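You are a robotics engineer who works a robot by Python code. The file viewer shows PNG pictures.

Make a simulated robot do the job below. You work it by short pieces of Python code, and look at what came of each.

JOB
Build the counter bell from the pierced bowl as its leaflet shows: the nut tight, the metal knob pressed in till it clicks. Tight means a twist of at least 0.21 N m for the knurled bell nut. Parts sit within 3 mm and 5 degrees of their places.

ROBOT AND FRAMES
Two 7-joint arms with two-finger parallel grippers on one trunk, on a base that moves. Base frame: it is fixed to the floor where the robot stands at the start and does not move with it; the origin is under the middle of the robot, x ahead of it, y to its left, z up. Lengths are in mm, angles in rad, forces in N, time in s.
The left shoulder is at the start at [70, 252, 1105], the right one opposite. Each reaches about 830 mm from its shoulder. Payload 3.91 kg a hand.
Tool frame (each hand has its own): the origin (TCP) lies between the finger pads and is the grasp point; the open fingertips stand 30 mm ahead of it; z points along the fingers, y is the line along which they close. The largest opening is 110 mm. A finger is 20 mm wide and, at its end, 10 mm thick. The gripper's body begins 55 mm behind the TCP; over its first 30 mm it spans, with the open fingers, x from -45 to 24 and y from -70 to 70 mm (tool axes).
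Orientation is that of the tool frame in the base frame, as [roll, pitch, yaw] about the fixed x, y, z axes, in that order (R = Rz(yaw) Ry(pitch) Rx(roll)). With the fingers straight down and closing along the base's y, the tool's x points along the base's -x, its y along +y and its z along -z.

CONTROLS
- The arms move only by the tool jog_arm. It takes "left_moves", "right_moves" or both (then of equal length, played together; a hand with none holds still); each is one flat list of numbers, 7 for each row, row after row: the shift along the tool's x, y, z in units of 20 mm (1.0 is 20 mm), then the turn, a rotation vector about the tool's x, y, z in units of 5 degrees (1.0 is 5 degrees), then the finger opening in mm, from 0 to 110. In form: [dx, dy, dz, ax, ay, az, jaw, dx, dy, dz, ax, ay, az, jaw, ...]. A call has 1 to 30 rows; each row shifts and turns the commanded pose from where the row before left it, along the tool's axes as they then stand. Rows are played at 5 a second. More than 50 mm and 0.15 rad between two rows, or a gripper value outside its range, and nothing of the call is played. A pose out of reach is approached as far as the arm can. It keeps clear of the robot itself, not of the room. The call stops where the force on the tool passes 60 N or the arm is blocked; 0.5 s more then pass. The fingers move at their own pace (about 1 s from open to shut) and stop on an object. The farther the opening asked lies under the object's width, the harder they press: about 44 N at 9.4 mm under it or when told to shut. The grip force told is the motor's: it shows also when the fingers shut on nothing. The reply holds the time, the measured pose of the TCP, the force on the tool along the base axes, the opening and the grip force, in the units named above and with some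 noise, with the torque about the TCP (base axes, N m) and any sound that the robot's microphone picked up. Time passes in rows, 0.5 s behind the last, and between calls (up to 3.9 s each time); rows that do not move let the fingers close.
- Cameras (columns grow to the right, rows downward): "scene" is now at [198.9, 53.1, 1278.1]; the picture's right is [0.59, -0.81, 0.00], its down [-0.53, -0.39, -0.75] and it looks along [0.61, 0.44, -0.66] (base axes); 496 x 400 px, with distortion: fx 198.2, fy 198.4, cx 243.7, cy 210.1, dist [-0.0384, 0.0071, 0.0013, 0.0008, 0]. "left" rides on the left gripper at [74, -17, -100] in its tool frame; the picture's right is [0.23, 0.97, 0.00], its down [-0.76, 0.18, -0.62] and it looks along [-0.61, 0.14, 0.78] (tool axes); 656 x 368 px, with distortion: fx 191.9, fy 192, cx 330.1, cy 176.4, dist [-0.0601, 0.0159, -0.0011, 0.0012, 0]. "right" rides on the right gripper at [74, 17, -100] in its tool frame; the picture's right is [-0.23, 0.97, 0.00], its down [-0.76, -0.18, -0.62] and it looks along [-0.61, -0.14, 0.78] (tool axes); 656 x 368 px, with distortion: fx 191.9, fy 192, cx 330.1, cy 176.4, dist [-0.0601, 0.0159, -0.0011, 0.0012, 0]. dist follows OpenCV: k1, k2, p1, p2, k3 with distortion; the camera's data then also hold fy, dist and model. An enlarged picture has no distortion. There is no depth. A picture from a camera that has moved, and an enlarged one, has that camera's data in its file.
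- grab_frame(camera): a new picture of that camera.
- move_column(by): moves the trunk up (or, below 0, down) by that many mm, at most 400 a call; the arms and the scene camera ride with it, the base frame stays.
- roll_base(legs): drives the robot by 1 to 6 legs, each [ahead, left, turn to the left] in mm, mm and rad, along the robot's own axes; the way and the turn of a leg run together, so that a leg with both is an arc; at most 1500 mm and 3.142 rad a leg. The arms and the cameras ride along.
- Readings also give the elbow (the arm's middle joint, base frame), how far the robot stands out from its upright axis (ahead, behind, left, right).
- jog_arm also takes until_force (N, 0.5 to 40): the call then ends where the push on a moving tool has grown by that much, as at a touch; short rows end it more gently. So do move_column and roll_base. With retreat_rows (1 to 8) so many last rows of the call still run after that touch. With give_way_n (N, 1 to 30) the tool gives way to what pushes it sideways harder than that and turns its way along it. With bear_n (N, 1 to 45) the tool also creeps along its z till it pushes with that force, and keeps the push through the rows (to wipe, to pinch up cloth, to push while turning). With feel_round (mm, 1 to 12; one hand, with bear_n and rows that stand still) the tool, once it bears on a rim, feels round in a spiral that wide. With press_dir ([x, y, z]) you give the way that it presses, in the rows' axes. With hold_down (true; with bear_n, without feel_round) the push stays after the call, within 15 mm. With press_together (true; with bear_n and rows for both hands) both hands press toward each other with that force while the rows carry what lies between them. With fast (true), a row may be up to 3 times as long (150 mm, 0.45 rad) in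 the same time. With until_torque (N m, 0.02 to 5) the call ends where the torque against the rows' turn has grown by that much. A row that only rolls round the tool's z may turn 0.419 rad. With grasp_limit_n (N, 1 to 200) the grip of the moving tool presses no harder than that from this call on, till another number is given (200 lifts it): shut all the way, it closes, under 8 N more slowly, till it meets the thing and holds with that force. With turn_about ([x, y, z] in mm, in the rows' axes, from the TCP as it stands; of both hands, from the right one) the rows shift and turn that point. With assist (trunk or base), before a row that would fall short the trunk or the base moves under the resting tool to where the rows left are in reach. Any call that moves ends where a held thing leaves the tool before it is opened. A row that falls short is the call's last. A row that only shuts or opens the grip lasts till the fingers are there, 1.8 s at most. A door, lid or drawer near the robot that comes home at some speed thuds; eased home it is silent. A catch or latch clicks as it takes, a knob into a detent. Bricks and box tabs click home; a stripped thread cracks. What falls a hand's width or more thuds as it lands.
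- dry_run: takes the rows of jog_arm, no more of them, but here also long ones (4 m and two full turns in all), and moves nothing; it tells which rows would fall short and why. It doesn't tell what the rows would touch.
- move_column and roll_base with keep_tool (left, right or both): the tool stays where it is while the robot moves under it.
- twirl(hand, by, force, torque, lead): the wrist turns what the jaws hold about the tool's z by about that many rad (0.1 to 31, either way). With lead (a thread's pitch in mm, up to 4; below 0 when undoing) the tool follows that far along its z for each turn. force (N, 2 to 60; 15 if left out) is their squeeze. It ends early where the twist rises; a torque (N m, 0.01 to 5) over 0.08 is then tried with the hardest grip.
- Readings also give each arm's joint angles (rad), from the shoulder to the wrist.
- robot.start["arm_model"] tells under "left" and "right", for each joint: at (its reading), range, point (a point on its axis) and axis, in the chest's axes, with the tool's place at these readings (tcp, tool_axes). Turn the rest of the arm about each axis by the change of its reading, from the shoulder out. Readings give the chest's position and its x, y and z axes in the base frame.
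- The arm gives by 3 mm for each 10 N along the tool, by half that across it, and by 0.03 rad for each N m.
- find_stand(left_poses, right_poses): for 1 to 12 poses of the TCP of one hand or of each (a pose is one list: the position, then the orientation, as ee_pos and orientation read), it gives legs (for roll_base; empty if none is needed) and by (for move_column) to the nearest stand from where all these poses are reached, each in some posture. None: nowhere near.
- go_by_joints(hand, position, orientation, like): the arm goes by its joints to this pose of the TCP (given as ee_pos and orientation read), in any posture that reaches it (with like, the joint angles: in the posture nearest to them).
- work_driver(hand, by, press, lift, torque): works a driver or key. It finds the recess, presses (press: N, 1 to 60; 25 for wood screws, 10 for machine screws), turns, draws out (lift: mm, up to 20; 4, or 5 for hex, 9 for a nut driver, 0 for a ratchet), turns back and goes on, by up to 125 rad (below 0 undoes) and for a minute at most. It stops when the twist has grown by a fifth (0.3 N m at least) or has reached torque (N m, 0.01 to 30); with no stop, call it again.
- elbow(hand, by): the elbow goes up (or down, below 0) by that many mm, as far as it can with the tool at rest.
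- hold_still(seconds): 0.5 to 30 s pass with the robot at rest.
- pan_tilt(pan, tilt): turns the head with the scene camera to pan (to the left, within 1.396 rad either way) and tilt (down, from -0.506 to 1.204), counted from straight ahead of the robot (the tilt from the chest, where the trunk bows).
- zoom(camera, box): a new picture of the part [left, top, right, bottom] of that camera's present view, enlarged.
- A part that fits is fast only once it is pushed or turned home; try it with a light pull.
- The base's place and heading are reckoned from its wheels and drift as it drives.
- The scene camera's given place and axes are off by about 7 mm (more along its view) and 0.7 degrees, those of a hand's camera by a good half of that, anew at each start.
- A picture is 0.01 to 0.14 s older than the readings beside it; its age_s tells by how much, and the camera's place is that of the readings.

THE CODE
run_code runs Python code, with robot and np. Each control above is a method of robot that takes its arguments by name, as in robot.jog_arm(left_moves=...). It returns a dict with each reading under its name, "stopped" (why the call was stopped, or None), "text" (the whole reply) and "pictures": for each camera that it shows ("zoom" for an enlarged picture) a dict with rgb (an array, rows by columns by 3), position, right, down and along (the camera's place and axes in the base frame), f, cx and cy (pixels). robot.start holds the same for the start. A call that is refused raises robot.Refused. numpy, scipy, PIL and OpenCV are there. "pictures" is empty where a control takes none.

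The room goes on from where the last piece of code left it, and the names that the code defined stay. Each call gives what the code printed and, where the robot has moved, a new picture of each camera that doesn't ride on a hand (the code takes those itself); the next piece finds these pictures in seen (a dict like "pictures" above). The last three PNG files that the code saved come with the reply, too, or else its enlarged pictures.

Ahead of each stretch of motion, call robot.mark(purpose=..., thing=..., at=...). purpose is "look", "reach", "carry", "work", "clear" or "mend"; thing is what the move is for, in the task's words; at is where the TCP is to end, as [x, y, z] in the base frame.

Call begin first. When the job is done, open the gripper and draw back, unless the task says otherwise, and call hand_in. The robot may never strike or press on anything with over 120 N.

Request:
begin()

```text
The code runs in /workdir/runs/start0.
time_s: 0.0
left_ee_pos: [288.0, 373.8, 1183.1]
left_orientation: [3.141, 0.0, 3.14]
left_wrist_force: [-0.2, 0.3, -0.3]
left_torque: [-0.01, -0.02, 0.0]
left_grip_width: 110.0
left_grasp_force: 0.0
left_joint angles: [0.688, 1.962, 0.562, 2.115, -0.808, 1.925, -2.372]
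left_elbow: [70.5, 556.2, 1248.8]
right_ee_pos: [473.0, 16.2, 1159.3]
right_orientation: [-3.141, -0.001, -3.141]
right_wrist_force: [-0.9, -0.2, 0.5]
right_torque: [-0.01, 0.01, 0.0]
right_grip_width: 110.0
right_grasp_force: 0.0
right_joint angles: [2.379, 0.066, -1.199, 1.321, -1.36, 2.011, -1.784]
right_elbow: [389.1, -248.4, 1212.5]
trunk travel left (down, up): [-369.0, 145.0]
robot x, y, heading: [-1.8, 2.7, 0.004]
stands out: [518.0, 301.0, 632.0, 319.0]
chest position: [52.5, -0.9, 1114.9]
chest axes: [[0.871, 0.0, -0.4913], [0.0, 1.0, 0.0], [0.4913, 0.0, 0.871]]
head pan, tilt: [0.63, 0.721]
at 0 s; pictures: scene
```

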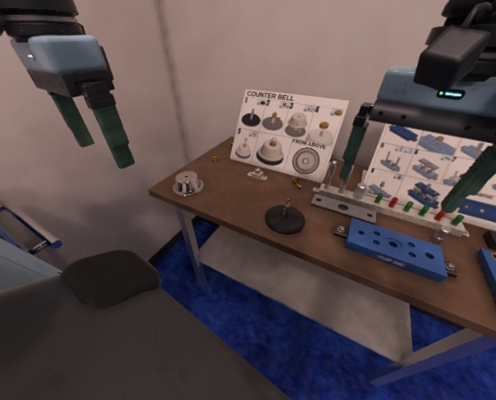

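```python
print(robot.start.keys())
print(robot.start['text'])
print(robot.start['arm_model'])
p=robot.start['pictures']['scene']
print({k:v for k,v in p.items() if k!='rgb'})
r=robot.zoom(camera='scene',box=[225,80,355,185])
print({k:v for k,v in r['pictures']['zoom'].items() if k!='rgb'}, r['pictures']['zoom']['rgb'].shape)
r=robot.zoom(camera='scene',box=[160,130,320,250])
```

```text
dict_keys(['stopped', 'text', 'time_s', 'left_ee_pos', 'left_orientation', 'left_wrist_force', 'left_torque', 'left_grip_width', 'left_grasp_force', 'left_joint angles', 'left_elbow', 'right_ee_pos', 'right_orientation', 'right_wrist_force', 'right_torque', 'right_grip_width', 'right_grasp_force', 'right_joint angles', 'right_elbow', 'trunk travel left (down, up)', 'robot x, y, heading', 'stands out', 'chest position', 'chest axes', 'head pan, tilt', 'pictures', 'arm_model'])
time_s: 0.0
left_ee_pos: [288.0, 373.8, 1183.1]
left_orientation: [3.141, 0.0, 3.14]
left_wrist_force: [-0.2, 0.3, -0.3]
left_torque: [-0.01, -0.02, 0.0]
left_grip_width: 110.0
left_grasp_force: 0.0
left_joint angles: [0.688, 1.962, 0.562, 2.115, -0.808, 1.925, -2.372]
left_elbow: [70.5, 556.2, 1248.8]
right_ee_pos: [473.0, 16.2, 1159.3]
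right_orientation: [-3.141, -0.001, -3.141]
right_wrist_force: [-0.9, -0.2, 0.5]
right_torque: [-0.01, 0.01, 0.0]
right_grip_width: 110.0
right_grasp_force: 0.0
right_joint angles: [2.379, 0.066, -1.199, 1.321, -1.36, 2.011, -1.784]
right_elbow: [389.1, -248.4, 1212.5]
trunk travel left (down, up): [-369.0, 145.0]
robot x, y, heading: [-1.8, 2.7, 0.004]
stands out: [518.0, 301.0, 632.0, 319.0]
chest position: [52.5, -0.9, 1114.9]
chest axes: [[0.871, 0.0, -0.4913], [0.0, 1.0, 0.0], [0.4913, 0.0, 0.871]]
head pan, tilt: [0.63, 0.721]
{'left': {'at': [0.68696, 1.96175, 0.56269, 2.11482, -0.80809, 1.9244, -2.37243], 'range': [[-1.15192, 2.96706], [-0.40143, 2.56563], [-2.56563, 2.56563], [0.03491, 2.51327], [-2.86234, 2.86234], [-2.00713, 2.00713], [-3.00197, 3.00197]], 'point': [[20.0, 182.0, 0.0], [20.0, 252.0, 0.0], [-4.1, 344.3, 29.4], [-50.2, 553.6, 125.6], [-10.1, 510.0, 209.6], [77.0, 373.7, 341.8], [104.0, 373.7, 293.9]], 'axis': [[0.0, -1.0, 0.0], [0.7731, 0.0, 0.6342], [0.2417, -0.9245, -0.2946], [0.9084, 0.3223, -0.2662], [-0.417, 0.6524, -0.6329], [0.6057, 0.7186, 0.3417], [-0.4914, 0.0, 0.8709]], 'slides': [False, False, False, False, False, False, False], 'tcp': [170.3, 373.7, 176.3], 'tool_axes': [[-0.8709, -0.0001, -0.4914], [0.0, 1.0, -0.0001], [0.4914, 0.0, -0.8709]]}, 'right': {'at': [2.37906, 0.0665, -1.19974, 1.32087, -1.35909, 2.00992, -1.78373], 'range': [[-1.15192, 2.96706], [-0.40143, 2.56563], [-2.56563, 2.56563], [0.03491, 2.51327], [-2.86234, 2.86234], [-2.00713, 2.00713], [-3.00197, 3.00197]], 'point': [[20.0, -182.0, 0.0], [20.0, -252.0, 0.0], [88.8, -258.6, 72.0], [242.8, -246.2, 249.0], [260.3, -168.1, 313.4], [251.5, 16.7, 410.5], [278.5, 16.7, 362.6]], 'axis': [[0.0, -1.0, 0.0], [0.7231, 0.0, -0.6907], [0.6892, -0.0664, 0.7215], [-0.6906, -0.3618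, 0.6263], [-0.0422, 0.8846, 0.4645], [-0.851, 0.2117, -0.4806], [0.4918, 0.0, -0.8707]], 'slides': [False, False, False, False, False, False, False], 'tcp': [344.9, 16.7, 245.0], 'tool_axes': [[-0.8707, 0.0003, -0.4918], [0.0003, 1.0, 0.0002], [0.4918, 0.0, -0.8707]]}}
{'position': array([ 198.9,   53.1, 1278.1]), 'right': array([ 0.5889, -0.8082,  0.    ]), 'down': array([-0.5339, -0.389 , -0.7507]), 'along': array([ 0.6067,  0.4421, -0.6606]), 'f': 198.2, 'cx': 243.7, 'cy': 210.1, 'fy': 198.4, 'dist': array([-0.0384,  0.0071,  0.0013,  0.0008,  0.    ]), 'model': 'radial', 'age_s': 0.131}
{'position': array([ 198.9,   53.1, 1278.1]), 'right': array([ 0.5889, -0.8082,  0.    ]), 'down': array([-0.5339, -0.389 , -0.7507]), 'along': array([ 0.6067,  0.4421, -0.6606]), 'f': 719.5, 'cx': 75.3, 'cy': 485.2, 'age_s': 0.131} (394, 496, 3)
at 0 s; pictures: 002_zoom.png, 003_zoom.png
```

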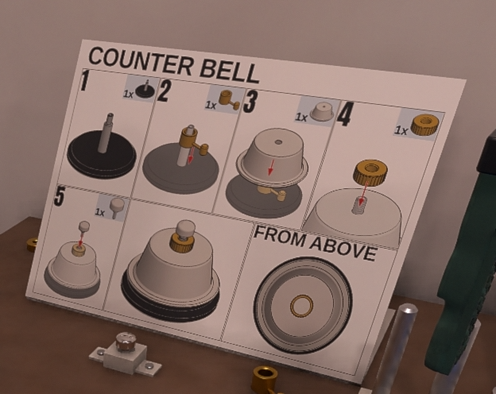

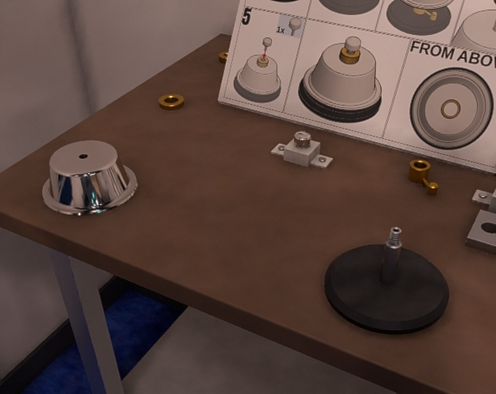

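```python
from PIL import Image
import cv2
def Z(box,cam='scene'):
    return robot.zoom(camera=cam,box=list(box))['pictures']['zoom']
def sheet(ps,name,cols=2,s=1):
    ims=[p['rgb'] if isinstance(p,dict) else p for p in ps]
    h=max(i.shape[0] for i in ims);w=max(i.shape[1] for i in ims)
    rows=(len(ims)+cols-1)//cols
    o=np.zeros((h*rows,w*cols,3),np.uint8)
    for k,i in enumerate(ims):
        o[(k//cols)*h:(k//cols)*h+i.shape[0],(k%cols)*w:(k%cols)*w+i.shape[1]]=i
    if s!=1:o=cv2.resize(o,None,fx=s,fy=s,interpolation=cv2.INTER_CUBIC)
    Image.fromarray(o).save(name)
sheet([Z([236,92,290,136]),Z([278,96,342,148]),Z([226,124,290,176]),Z([280,134,334,178])],'a.png',2,1.5)
sheet([Z([166,160,216,200]),Z([196,130,246,170]),Z([238,158,278,190]),Z([276,164,316,196]),Z([258,190,314,236]),Z([300,150,400,230])],'b.png',3,1.2)
```

```text
at 0 s; pictures: a.png, b.png
```

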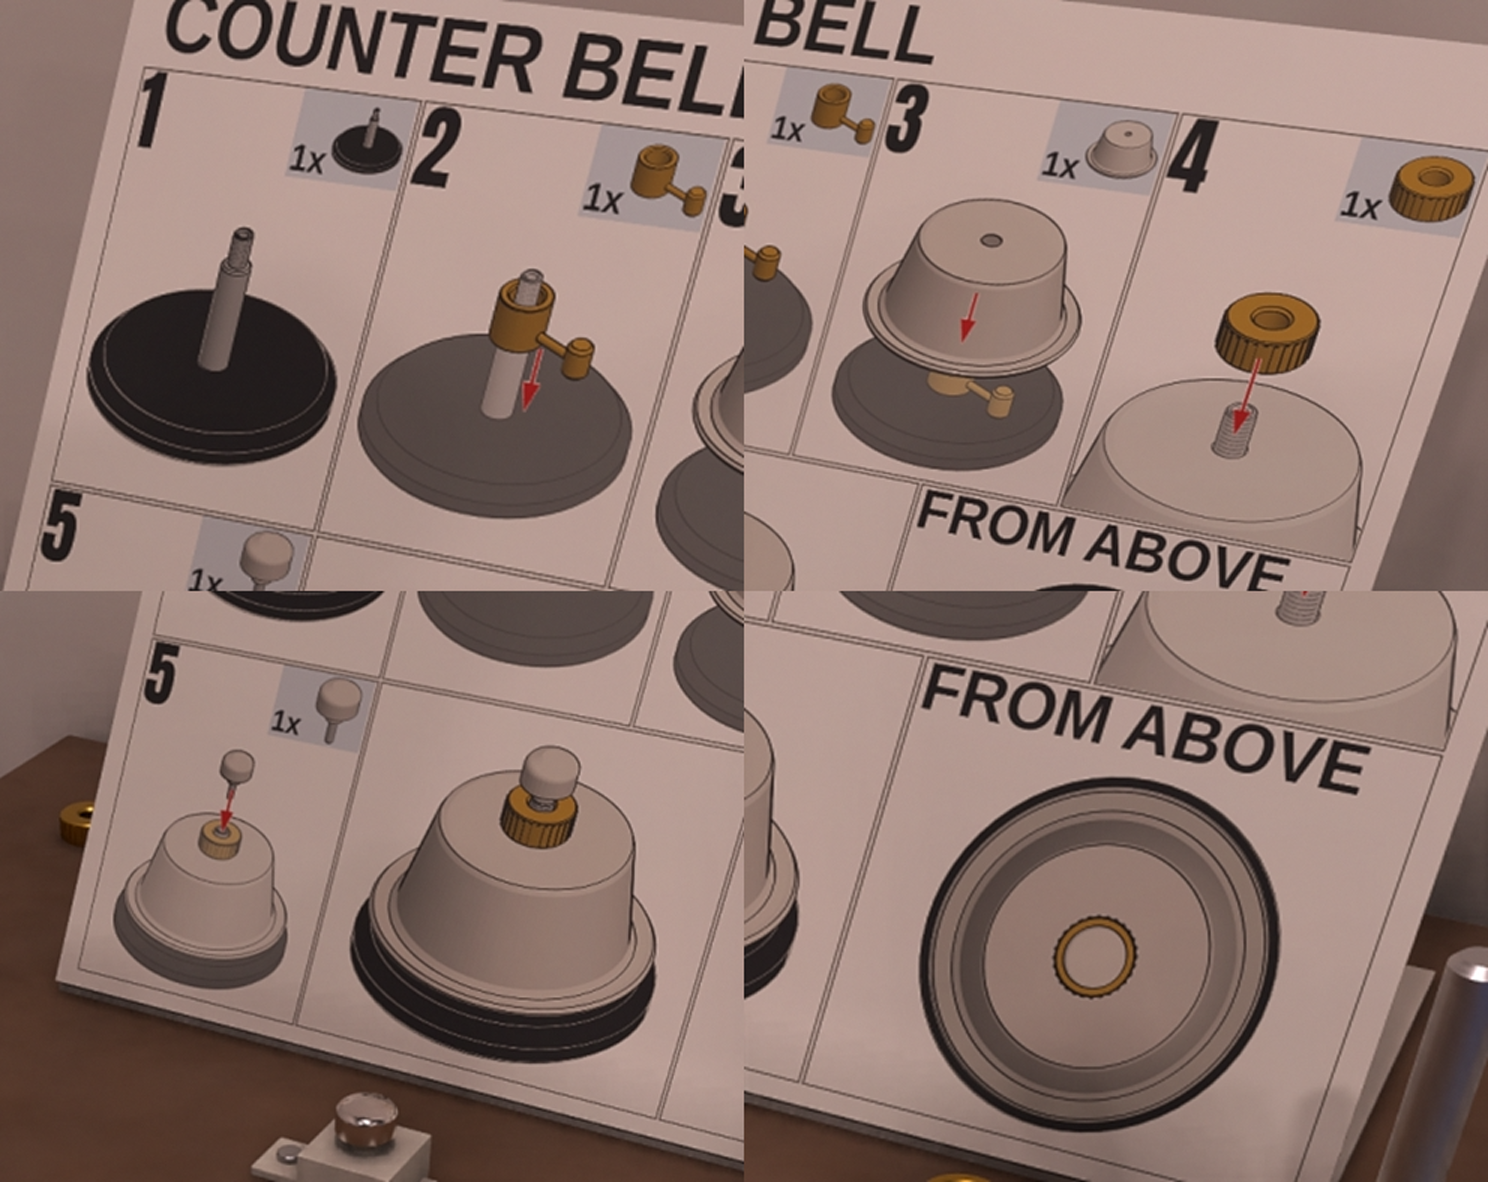

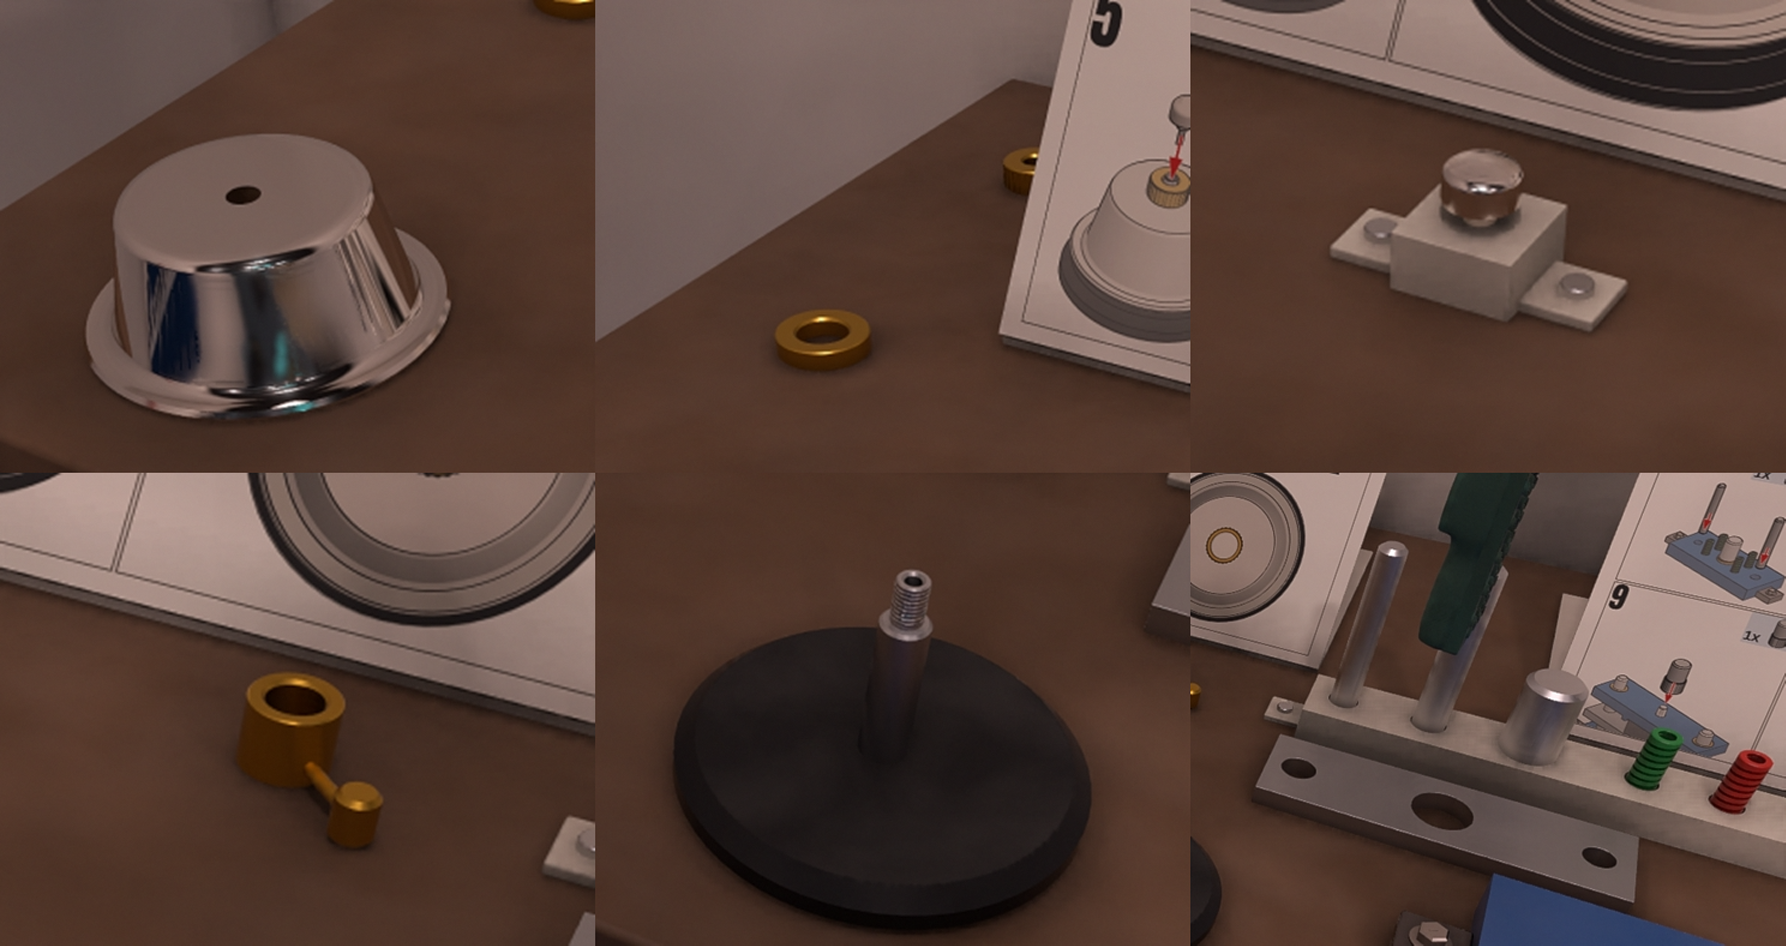

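```python
L0=robot.grab_frame(camera='left')['pictures']['left']
R0=robot.grab_frame(camera='right')['pictures']['right']
S0=robot.grab_frame(camera='scene')['pictures']['scene']
for p in (L0,R0): print({k:v for k,v in p.items() if k!='rgb'})
sheet([L0,R0],'a.png',1,2)
sheet([S0],'b.png',1,2.5)
```

```text
{'position': array([ 213.7,  357.2, 1285.1]), 'right': array([-0.2279,  0.9737, -0.0011]), 'down': array([0.7608, 0.1788, 0.6239]), 'along': array([ 0.6077,  0.1413, -0.7815]), 'f': 191.9, 'cx': 330.1, 'cy': 176.4, 'fy': 192.0, 'dist': array([-0.0601,  0.0159, -0.0011,  0.0012,  0.    ]), 'model': 'radial', 'age_s': 0.12}
{'position': array([ 400.5,   34.2, 1259.2]), 'right': array([ 2.281e-01,  9.737e-01, -1.000e-04]), 'down': array([ 0.7614, -0.1783,  0.6233]), 'along': array([ 0.6069, -0.1422, -0.782 ]), 'f': 191.9, 'cx': 330.1, 'cy': 176.4, 'fy': 192.0, 'dist': array([-0.0601,  0.0159, -0.0011,  0.0012,  0.    ]), 'model': 'radial', 'age_s': 0.104}
at 0 s; pictures: a.png, b.png
```

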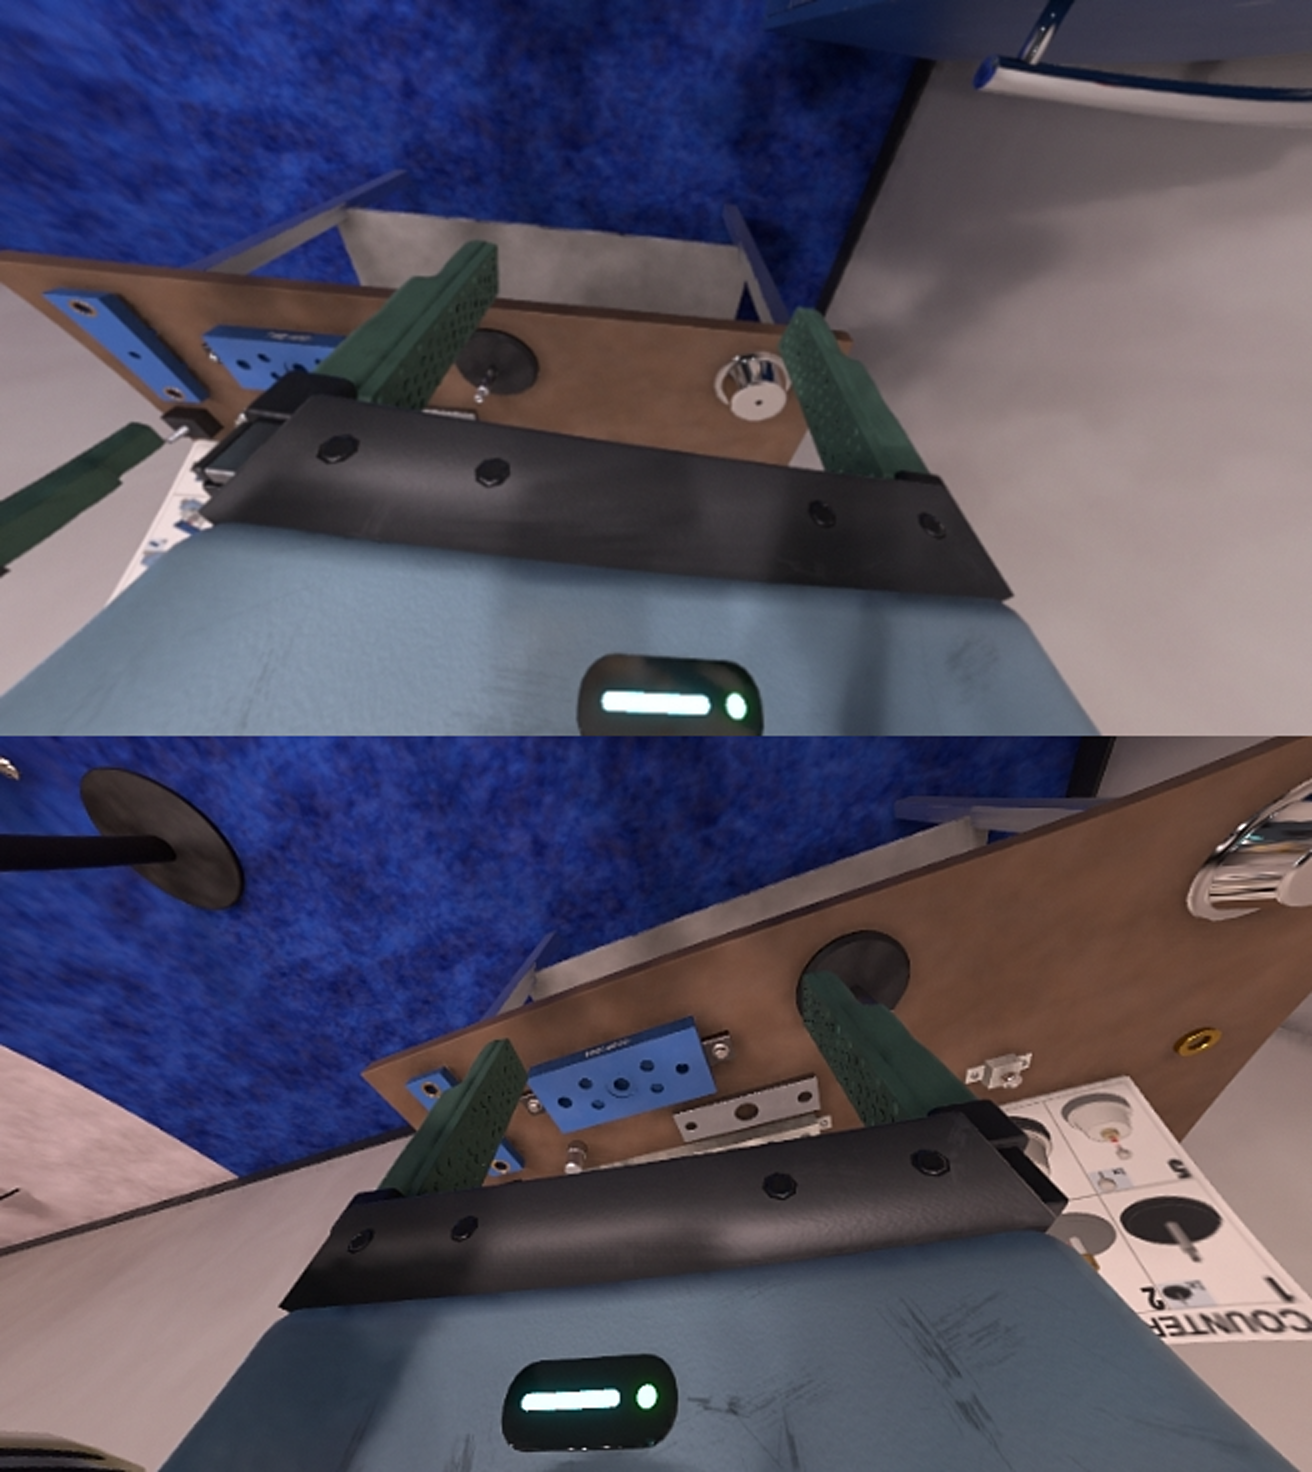

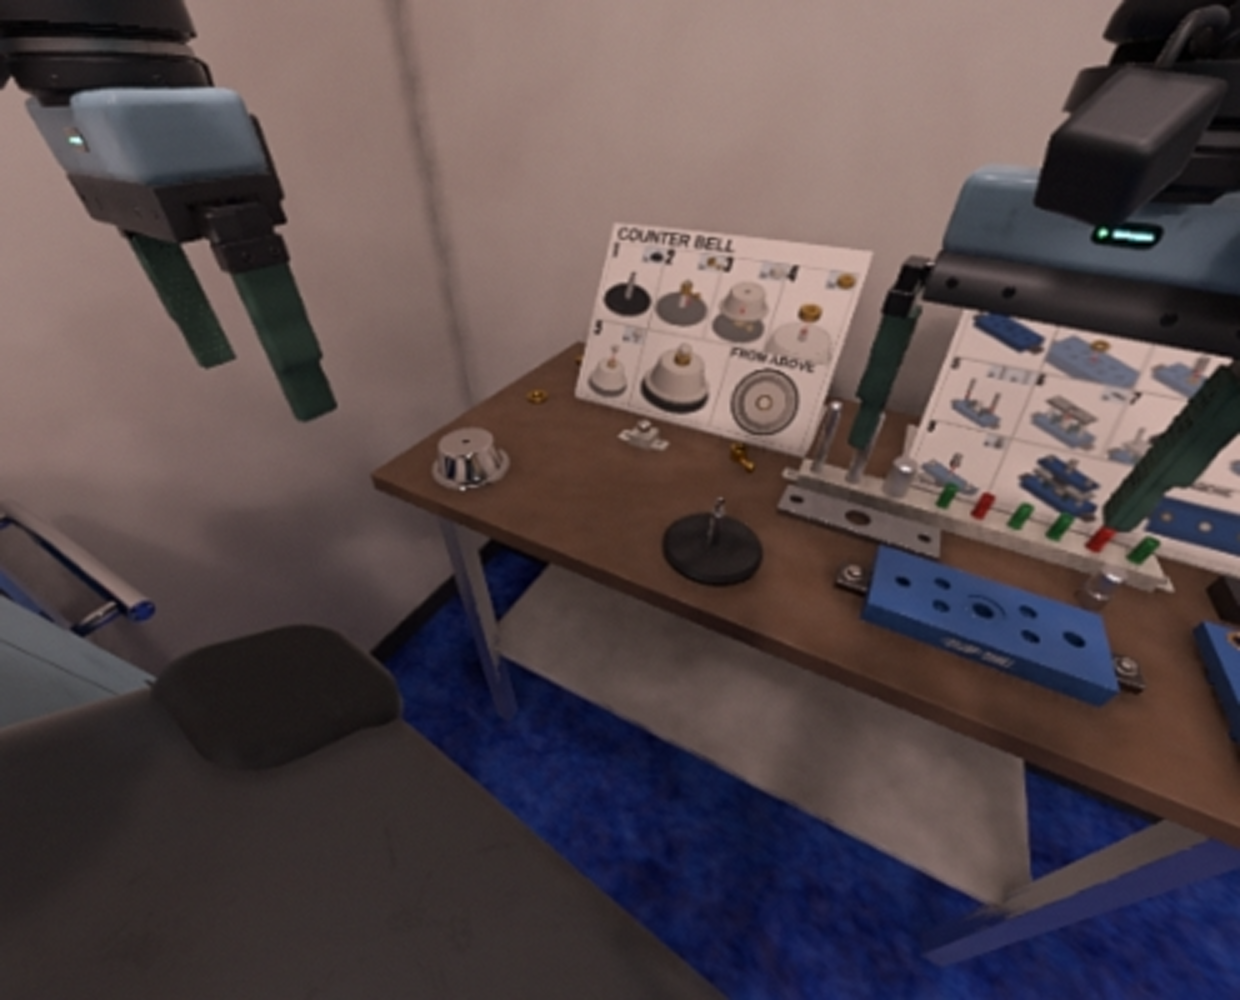

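```python
from scipy.spatial.transform import Rotation as Rot
from scipy.optimize import least_squares
np.set_printoptions(precision=2,suppress=True,linewidth=160)
def camR(p):
    M=np.array([p['right'],p['down'],p['along']],float).T
    u,s,vt=np.linalg.svd(M); return u@vt
def ray(p,u,v):
    fy=p.get('fy',p['f'])
    if 'dist' in p and p['dist'] is not None:
        K=np.array([[p['f'],0,p['cx']],[0,fy,p['cy']],[0,0,1]])
        xy=cv2.undistortPointsIter(np.array([[[u,v]]],float),K,np.array(p['dist'],float),None,None,(3,100,1e-9))[0,0]
    else: xy=np.array([(u-p['cx'])/p['f'],(v-p['cy'])/fy])
    d=camR(p)@np.array([xy[0],xy[1],1.]); return np.array(p['position'],float),d/np.linalg.norm(d)
def proj(p,P):
    P=np.atleast_2d(np.array(P,float)); q=(P-np.array(p['position']))@camR(p)
    x=q[:,0]/q[:,2];y=q[:,1]/q[:,2]
    if 'dist' in p and p['dist'] is not None:
        k1,k2,p1,p2,k3=p['dist'];r2=x*x+y*y;f=1+k1*r2+k2*r2*r2
        x,y=x*f+2*p1*x*y+p2*(r2+2*x*x),y*f+p1*(r2+2*y*y)+2*p2*x*y
    return np.stack([p['f']*x+p['cx'],p.get('fy',p['f'])*y+p['cy']],1)
def onz(p,u,v,z):
    o,d=ray(p,u,v); return o+d*(z-o[2])/d[2]
def tri(*obs):
    A=np.zeros((3,3));b=np.zeros(3);rs=[ray(*o) for o in obs]
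    for o,d in rs:
        M=np.eye(3)-np.outer(d,d);A+=M;b+=M@o
    P=np.linalg.solve(A,b)
    return P,[round(float(np.linalg.norm(np.cross(P-o,d))),1) for o,d in rs]
print('bowl hole',tri((S0,465/2.5,441/2.5),(L0,759/2,403/2)))
print('post top',tri((S0,721/2.5,501/2.5),(L0,480/2,399/2)))
print('ring',tri((S0,537/2.5,396/2.5),(R0,1199/2,(1042-736)/2)))
print('knob',tri((S0,645/2.5,425/2.5),(R0,1012/2,(1081-736)/2)))
print('leaflet corner',tri((S0,575/2.5,397/2.5),(R0,1128/2,(1076-736)/2)))
print('plate hole',tri((S0,796/2.5,499/2.5),(R0,805/2,(1097-736)/2)))
print('table corner',tri((S0,372/2.5,475/2.5),(L0,852/2,341/2)))
```

```text
bowl hole (array([577.19, 590.22, 894.  ]), [0.7, 0.7])
post top (array([619.43, 206.48, 933.82]), [1.4, 1.4])
ring (array([800.03, 655.81, 854.66]), [1.0, 1.0])
knob (array([784.36, 409.6 , 883.62]), [1.7, 1.7])
leaflet corner (array([848.96, 605.88, 847.91]), [0.4, 0.4])
plate hole (array([763.27, 152.39, 868.35]), [4.2, 4.2])
table corner (array([478.41, 707.98, 839.08]), [3.2, 3.2])
at 0 s; pictures: none, as the robot has not moved
```

```python
T=850
def s(u,v,z=T): return onz(S0,u/2.5,v/2.5,z)
print('table FL',s(372,475),'front edge',s(800,651),s(1230,820),'BL',s(580,343), 'back', s(900,410))
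print('nut',s(580,359,T+8))
print('leaflet bl',s(575,397),'br',s(803,457))
print('clapper',s(736,448,T+18),s(748,464,T+10))
print('base',s(713,548,T+8))
print('bowl',s(465,441,T+42))
print('knob',s(645,425,T+30))
print('pin1',s(820,470,T+20),'rack end',s(783,473))
print('blue',s(880,548,T+30),s(865,603,T+30),s(850,575,T+10))
print('leaflet top l', tri((S0,612/2.5,223/2.5),(R0,1345/2,(1336-736)/2)))
for z in (950,1000,1030,1050,1080): print(z,s(612,223,z),s(873,252,z))
print('leg',s(505,718,0),s(935,962,0),'wall base',s(375,657,0),s(485,552,0))
print('L: leg',onz(L0,730/2,208/2,0),onz(L0,400/2,175/2,0),'wall base',onz(L0,820/2,305/2,0),onz(L0,918/2,62/2,0),'cab',onz(L0,770/2,25/2,0))
print('cab handle',tri((S0,143/2.5,609/2.5),(L0,988/2,72/2)))
print('R: lamp',onz(R0,165/2,(840-736)/2,0), 'table FR',onz(R0,362/2,(1068-736)/2,T))
```

```text
table FL [475.18 693.62 850.  ] front edge [549.98  68.1  850.  ] [ 597.29 -273.32  850.  ] BL [1058.95  762.13  850.  ] back [1158.45  100.24  850.  ]
nut [973.85 693.61 858.  ]
leaflet bl [846.4  603.87 850.  ] br [900.78 190.17 850.  ]
clapper [834.08 276.24 868.  ] [816.57 247.11 860.  ]
base [625.43 207.14 858.  ]
bowl [580.12 593.61 892.  ]
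knob [791.91 415.2  880.  ]
pin1 [849.66 152.14 870.  ] rack end [840.48 199.49 850.  ]
blue [718.43  40.68 880.  ] [622.57  32.53 880.  ] [676.61  57.17 860.  ]
leaflet top l (array([1030.04,  652.79, 1103.88]), [1.3, 1.3])
950 [1776.08 1191.28  950.  ] [1896.11  360.27  950.  ]
1000 [1535.73 1017.83 1000.  ] [1637.47  313.46 1000.  ]
1030 [1391.52  913.76 1030.  ] [1482.28  285.37 1030.  ]
1050 [1295.38  844.38 1050.  ] [1378.83  266.65 1050.  ]
1080 [1151.17  740.31 1080.  ] [1223.64  238.56 1080.  ]
leg [564.84 671.08   0.  ] [ 694.51 -385.59    0.  ] wall base [ 468.64 1127.11    0.  ] [ 982.35 1191.25    0.  ]
L: leg [562.54 674.76   0.  ] [ 693.79 -392.5     0.  ] wall base [ 835.82 1146.      0.  ] [  58.88 1044.88    0.  ] cab [ 84.74 618.44   0.  ]
cab handle (array([163.06, 634.69, 883.8 ]), [6.7, 6.7])
R: lamp [  165.41 -1376.69     0.  ] table FR [ 591.49 -425.13  850.  ]
at 0 s; pictures: none, as the robot has not moved
```

```python
def down(yaw): return [np.pi,0,(np.pi+yaw+np.pi)%(2*np.pi)-np.pi]
def P_(x,y,z,yaw=0): return [x,y,z]+down(yaw)
def fs(**k):
    try:
        r=robot.find_stand(**k); print(r['text'])
    except robot.Refused as e: print('ref',e)
fs(left_poses=[P_(974,694,882,-1.45)])
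fs(left_poses=[P_(974,694,882,-1.45),P_(974,694,980,-1.45),P_(622,207,950,0),P_(580,592,890,0),P_(790,412,900,0)],right_poses=[P_(834,276,882,0.5),P_(622,207,900,0.5)])
fs(left_poses=[P_(974,694,882,-1.45),P_(974,694,980,-1.45),P_(622,207,950,0),P_(580,592,890,0),P_(790,412,900,0),P_(834,276,882,0)])
fs(left_poses=[P_(622,207,950,0),P_(580,592,890,0),P_(790,412,900,0)],right_poses=[P_(834,276,882,0.5),P_(622,207,900,0.5)])
```

```text
legs: [[450.0, 225.0, 0.0]]
by: 0.0
legs: None
by: None
legs: [[225.0, 300.0, 0.0], [0.0, 0.0, -1.047]]
by: 100.0
legs: [[300.0, 225.0, 0.0], [0.0, 0.0, 0.262]]
by: 0.0
at 0 s; pictures: scene
```

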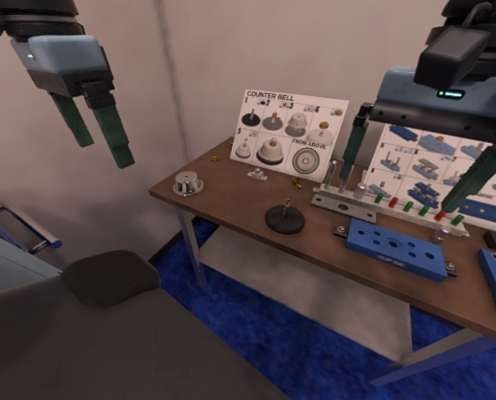

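```python
for u in (0,100,200,260,330,400): print('L top',u,onz(L0,u,0,0),onz(L0,u,0,300),' R top',onz(R0,u,0,0),onz(R0,u,0,300))
for u in (300,350,400,450,495): print('S bottom',onz(S0,u,399,0),onz(S0,u,399,300))
print('shelf',tri((S0,497/2.5,648/2.5),(L0,740/2,247/2)),tri((S0,1003/2.5,908/2.5),(L0,345/2,210/2)))
AM=robot.start['arm_model']
def fk(side,q,full=False):
    m=AM[side];R=np.eye(3);t=np.zeros(3);pts=[]
    for i in range(7):
        a=np.array(m['axis'][i]);a=a/np.linalg.norm(a);p=np.array(m['point'][i])
        pts.append(R@p+t)
        Ri=Rot.from_rotvec(a*(q[i]-m['at'][i])).as_matrix()
        t=R@(p-Ri@p)+t;R=R@Ri
    P=R@np.array(m['tcp'])+t;RT=R@np.array(m['tool_axes']).T
    return (P,RT,np.array(pts)) if full else (P,RT)
st=robot.start
def chest(r): return np.array(r['chest position']),np.array(r['chest axes']).T
cp,cR=chest(st)
for sd in('left','right'):
    P,R,pts=fk(sd,st[sd+'_joint angles'],True);print(cp+cR@P);print(cR@R);print(cp+pts@cR.T)
sheet([Z([0,180,110,290]),Z([370,0,656,160],'left'),Z([130,150,290,300]),Z([150,60,450,220],'left')],'a.png',2,1.2)
```

```text
L top 0 [  503.9  -1262.53     0.  ] [ 436.15 -884.41  300.  ]  R top [  -49.35 -1510.66     0.  ] [   57.82 -1142.6    300.  ]
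L top 100 [ 364.34 -818.58    0.  ] [ 329.17 -544.1   300.  ]  R top [   20.99 -1061.18     0.  ] [ 111.41 -800.21  300.  ]
L top 200 [ 245.45 -321.01    0.  ] [ 238.04 -162.69  300.  ]  R top [ 132.85 -573.29    0.  ] [ 196.61 -428.56  300.  ]
L top 260 [180.42 -19.04   0.  ] [188.19  68.79 300.  ]  R top [ 207.02 -280.08    0.  ] [ 253.12 -205.21  300.  ]
L top 330 [102.82 328.15   0.  ] [128.7  334.93 300.  ]  R top [289.87  58.43   0.  ] [316.23  52.66 300.  ]
L top 400 [ 19.91 673.05   0.  ] [ 65.15 599.31 300.  ]  R top [367.1  397.44   0.  ] [375.06 310.9  300.  ]
S bottom [ 432.91 -106.91    0.  ] [377.98 -69.35 300.  ]
S bottom [ 571.34 -301.76    0.  ] [ 483.92 -218.47  300.  ]
S bottom [ 710.02 -498.55    0.  ] [ 590.05 -369.07  300.  ]
S bottom [ 849.92 -695.95    0.  ] [ 697.11 -520.13  300.  ]
S bottom [ 977.3 -871.7    0. ] [ 794.59 -654.63  300.  ]
shelf (array([580.65, 660.07, 305.8 ]), [8.1, 8.1]) (array([ 675.95, -331.6 ,  365.73]), [4.2, 4.2])
[ 287.26  372.9  1184.87]
[[-1. -0. -0.]
 [-0.  1.  0.]
 [ 0.  0. -1.]]
[[  69.92  181.1  1105.07]
 [  69.92  251.1  1105.07]
 [  63.33  343.39 1142.54]
 [  70.33  552.67 1249.02]
 [ 146.52  509.07 1302.5 ]
 [ 287.33  372.77 1374.86]
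 [ 287.31  372.81 1319.87]]
[ 473.17   15.82 1158.99]
[[-1. -0.  0.]
 [-0.  1. -0.]
 [-0. -0. -1.]]
[[  69.92 -182.9  1105.07]
 [  69.92 -252.9  1105.07]
 [ 165.22 -259.45 1133.98]
 [ 386.31 -246.94 1212.49]
 [ 433.13 -168.83 1260.03]
 [ 473.01   15.96 1349.02]
 [ 473.03   15.92 1294.04]]
at 0 s; pictures: a.png
```

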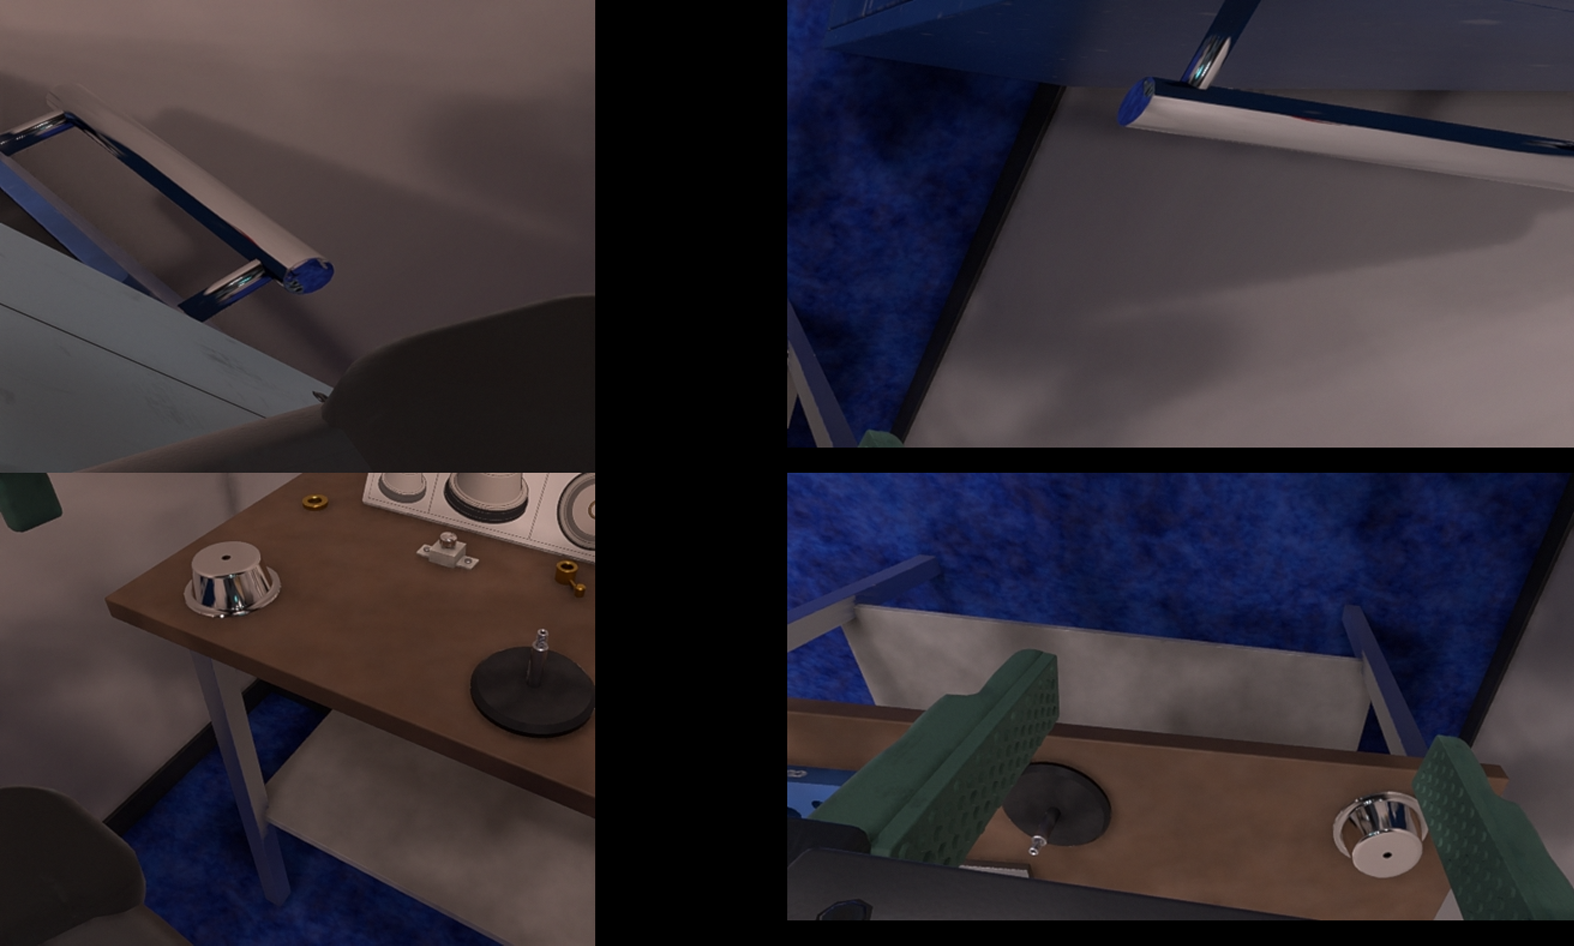

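```python
rs=[robot.grab_frame(camera='left') for i in range(12)]
print(rs[0].keys());print(rs[0]['text'])
A=np.array([r['pictures']['left']['position'] for r in rs]);print(A.mean(0),A.std(0))
A=np.array([r['pictures']['left']['along'] for r in rs]);print(A.mean(0),A.std(0)*1000)
rs=[robot.grab_frame(camera='scene') for i in range(6)]
A=np.array([r['pictures']['scene']['position'] for r in rs]);print(A.mean(0),A.std(0))
zl=Z([0,0,170,175]);zr=Z([326,0,496,220])
def draw(p,pts,col=(0,255,0),s=1,img=None,closed=False):
    if img is None: img=cv2.resize(p['rgb'],None,fx=s,fy=s,interpolation=cv2.INTER_CUBIC)
    uv=(proj(p,pts)+.5)*s-.5
    cv2.polylines(img,[np.round(uv*16).astype(np.int32)],closed,col,1,cv2.LINE_AA,4)
    return img
def circ(c,r,n=60,R=np.eye(3)):
    a=np.linspace(0,2*np.pi,n+1);return np.array(c,float)+(np.stack([np.cos(a),np.sin(a),0*a],1)*r)@R.T
ims=[]
for z,c in((zl,[287.5,373.5,1184.5]),(zr,[473.3,16.2,1159.2])):
    im=None
    for h in(-30,55,120,140):
        im=draw(z,circ(np.array(c)+[0,0,h],50),s=1.6,img=im)
    ims.append(im)
sheet(ims,'a.png')
```

```text
dict_keys(['stopped', 'text', 'taken', 'pictures'])
taken
[ 213.7  357.2 1285.1] [0. 0. 0.]
[ 0.61  0.14 -0.78] [0. 0. 0.]
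[ 198.9   53.1 1278.1] [0. 0. 0.]
at 0 s; pictures: a.png
```

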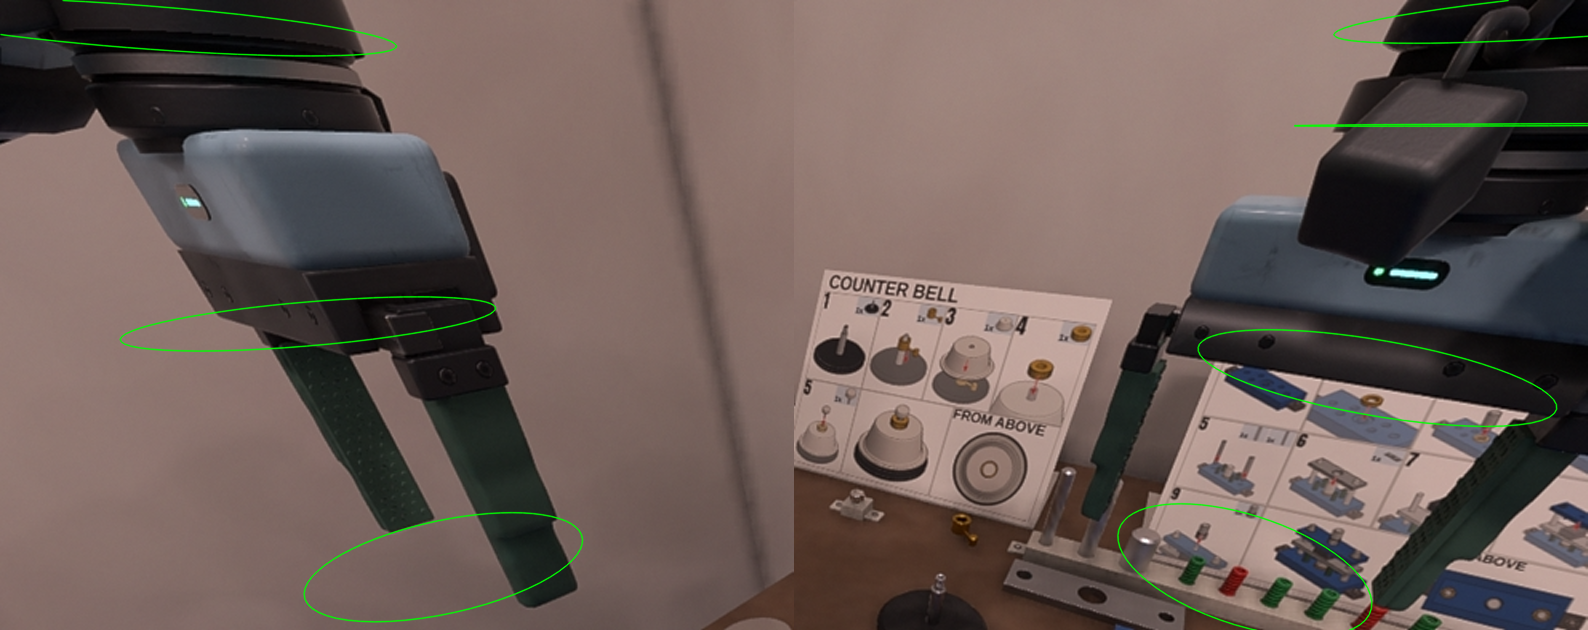

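```python
zb=Z([166,160,216,200]);zn=Z([196,130,246,170]);zk=Z([238,158,278,190]);zc=Z([276,164,316,196]);zp=Z([258,190,314,236])
def wd(p,a,b,z,off):
    A=onz(p,(a[0]-off[0])/1.2,(a[1]-off[1])/1.2,z);B=onz(p,(b[0]-off[0])/1.2,(b[1]-off[1])/1.2,z);return round(np.linalg.norm(A-B),1),(A+B)/2
def fitc(p,uvs,z):
    P=np.array([onz(p,u,v,z)[:2] for u,v in uvs])
    r=least_squares(lambda x:np.linalg.norm(P-x[:2],axis=1)-x[2],[*P.mean(0),10]);return r.x[:2],round(2*r.x[2],1),round(float(np.abs(r.fun).max()),1)
def U(l,off,s=1.2): return [((u-off[0])/s,(v-off[1])/s) for u,v in l]
print('bowl top',fitc(zb,U([(114,215),(160,157),(265,134),(350,155),(372,190),(320,245),(220,268),(140,255)],(0,0)),893))
print('bowl hole',fitc(zb,U([(225,197),(243,186),(261,193),(243,205)],(0,0)),893))
print('bowl rim',fitc(zb,U([(86,330),(130,395),(230,419),(350,398),(430,345),(450,295),(420,238)],(0,0)),853))
print('base',fitc(zp,U([(674,760),(720,665),(830,627),(1000,665),(1091,785),(1040,885),(900,918),(750,870)],(595,473)),857))
print('post top',fitc(zp,U([(894,581),(912,570),(931,582),(912,594)],(595,473)),934))
print('post sh',fitc(zp,U([(878,625),(905,641),(932,627),(890,610)],(595,473)),918))
print('clap',fitc(zc,U([(247,697),(290,674),(345,704),(300,729)],(0,473)),868),fitc(zc,U([(265,699),(294,685),(326,702),(298,716)],(0,473)),868),fitc(zc,U([(334,797),(358,781),(382,799),(358,814)],(0,473)),862))
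print('ring',fitc(zn,U([(776,335),(822,310),(871,330),(824,355)],(595,0)),856))
print('nut',fitc(zn,U([(1003,163),(1015,151),(1036,148),(1012,173),(1032,175)],(595,0)),861))
print('knob',fitc(zk,U([(1441,175),(1480,149),(1523,175),(1482,198)],(1190,0)),880))
def Rdown(yaw): return Rot.from_euler('xyz',down(yaw)).as_matrix()
def ik(side,P,R,q0,cp,cR,w=3.):
    rg=np.array(AM[side]['range']);q0=np.clip(np.array(q0,float),rg[:,0]+1e-3,rg[:,1]-1e-3)
    def f(q):
        p,r=fk(side,q);return np.r_[cp+cR@p-P,300*Rot.from_matrix(cR@r@R.T).as_rotvec(),w*(q-q0)]
    s=least_squares(f,q0,bounds=(rg[:,0],rg[:,1]));return s.x,round(float(np.linalg.norm(s.fun[:6])),1),cp+cR@fk(side,s.x,True)[2][3]
cp0,cR0=chest(st)
def stand(x,y,h):
    Rz=Rot.from_euler('z',h).as_matrix();return np.array([x,y,0])+Rz@cp0,Rz@cR0
for S,ls in (((240,250,0.1),[('left',579,592,895,-1.0),('left',579,592,895,0),('left',622,207,950,-1.0),('left',622,207,1020,-1.0),('right',834,276,884,0.9),('right',834,276,884,0.0),('right',622,207,900,0.9),('right',622,207,980,.9)]),
  ((290,260,-0.28),[('left',974,694,883,-1.45),('left',974,694,980,-1.45),('left',622,207,960,-1.0),('left',788,412,900,-1.0),('right',788,412,900,0.5),('right',622,207,980,0.9)])):
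    c,R=stand(*S)
    for sd,x,y,z,yw in ls: print(S,sd,x,y,z,yw,*ik(sd,np.array([x,y,z]),Rdown(yw),st[sd+'_joint angles'],c,R))
```

```text
bowl top (array([578.32, 590.1 ]), np.float64(78.7), 0.8)
bowl hole (array([579.64, 591.19]), np.float64(11.2), 0.1)
bowl rim (array([577.84, 586.9 ]), np.float64(115.6), 1.1)
base (array([630.54, 210.46]), np.float64(125.1), 0.8)
post top (array([620.15, 207.2 ]), np.float64(10.3), 0.2)
post sh (array([621.32, 207.5 ]), np.float64(14.5), 0.2)
clap (array([836.69, 270.98]), np.float64(25.8), 0.4) (array([836.99, 271.27]), np.float64(15.3), 0.2) (array([813.97, 242.46]), np.float64(13.5), 0.8)
ring (array([802.56, 657.56]), np.float64(38.2), 0.4)
nut (array([973.07, 685.36]), np.float64(30.0), 0.8)
knob (array([793.28, 417.75]), np.float64(24.1), 1.1)
(240, 250, 0.1) left 579 592 895 -1.0 [-0.26  2.15  0.53  2.4  -1.57  1.08 -3.  ] 26.7 [ 410.62  791.38 1226.68]
(240, 250, 0.1) left 579 592 895 0 [-0.2   2.11  0.49  2.33 -1.47  1.08 -2.19] 0.1 [ 396.75  797.44 1225.95]
(240, 250, 0.1) left 622 207 950 -1.0 [-0.96  2.57  1.57  2.22 -1.5   1.3  -2.59] 152.3 [ 561.62  691.52 1132.65]
(240, 250, 0.1) left 622 207 1020 -1.0 [-0.74  2.57  1.57  2.19 -1.28  1.29 -2.63] 152.8 [ 548.53  690.21 1196.31]
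(240, 250, 0.1) right 834 276 884 0.9 [ 1.99  0.16 -1.51  1.16 -1.68  1.58 -2.94] 0.1 [ 667.51   16.09 1075.46]
(240, 250, 0.1) right 834 276 884 0.0 [ 1.98  0.16 -1.49  1.16 -1.69  1.59 -2.05] 0.0 [ 667.17   16.34 1071.96]
(240, 250, 0.1) right 622 207 900 0.9 [ 1.93  0.51 -1.46  2.17 -1.66  1.67 -2.28] 0.1 [ 649.24  -99.02 1061.24]
(240, 250, 0.1) right 622 207 980 0.9 [ 2.01  0.47 -1.28  2.15 -1.48  1.82 -2.26] 0.0 [ 654.95  -89.55 1091.34]
(290, 260, -0.28) left 974 694 883 -1.45 [-0.64  2.57 -0.43  0.86 -2.86 -1.1  -1.99] 29.6 [ 729.86  594.26 1189.29]
(290, 260, -0.28) left 974 694 980 -1.45 [-0.64  2.57 -0.49  0.54 -2.86 -1.47 -1.92] 40.4 [ 728.33  596.22 1192.1 ]
(290, 260, -0.28) left 622 207 960 -1.0 [-0.89  2.57  1.57  2.32 -1.42  1.45 -2.12] 49.7 [ 749.71  551.52 1154.31]
(290, 260, -0.28) left 788 412 900 -1.0 [-0.34  2.29  0.62  2.11 -1.34  1.04 -2.89] 0.1 [ 676.82  658.4  1238.98]
(290, 260, -0.28) right 788 412 900 0.5 [ 2.04 -0.4  -1.57  1.08 -1.63  1.45 -2.44] 65.2 [ 613.76   67.83 1091.85]
(290, 260, -0.28) right 622 207 980 0.9 [ 2.06  0.08 -1.34  1.99 -1.51  1.79 -2.42] 0.0 [ 608.73  -93.8  1102.37]
at 0 s; pictures: 048_zoom.png, 049_zoom.png, 050_zoom.png
```

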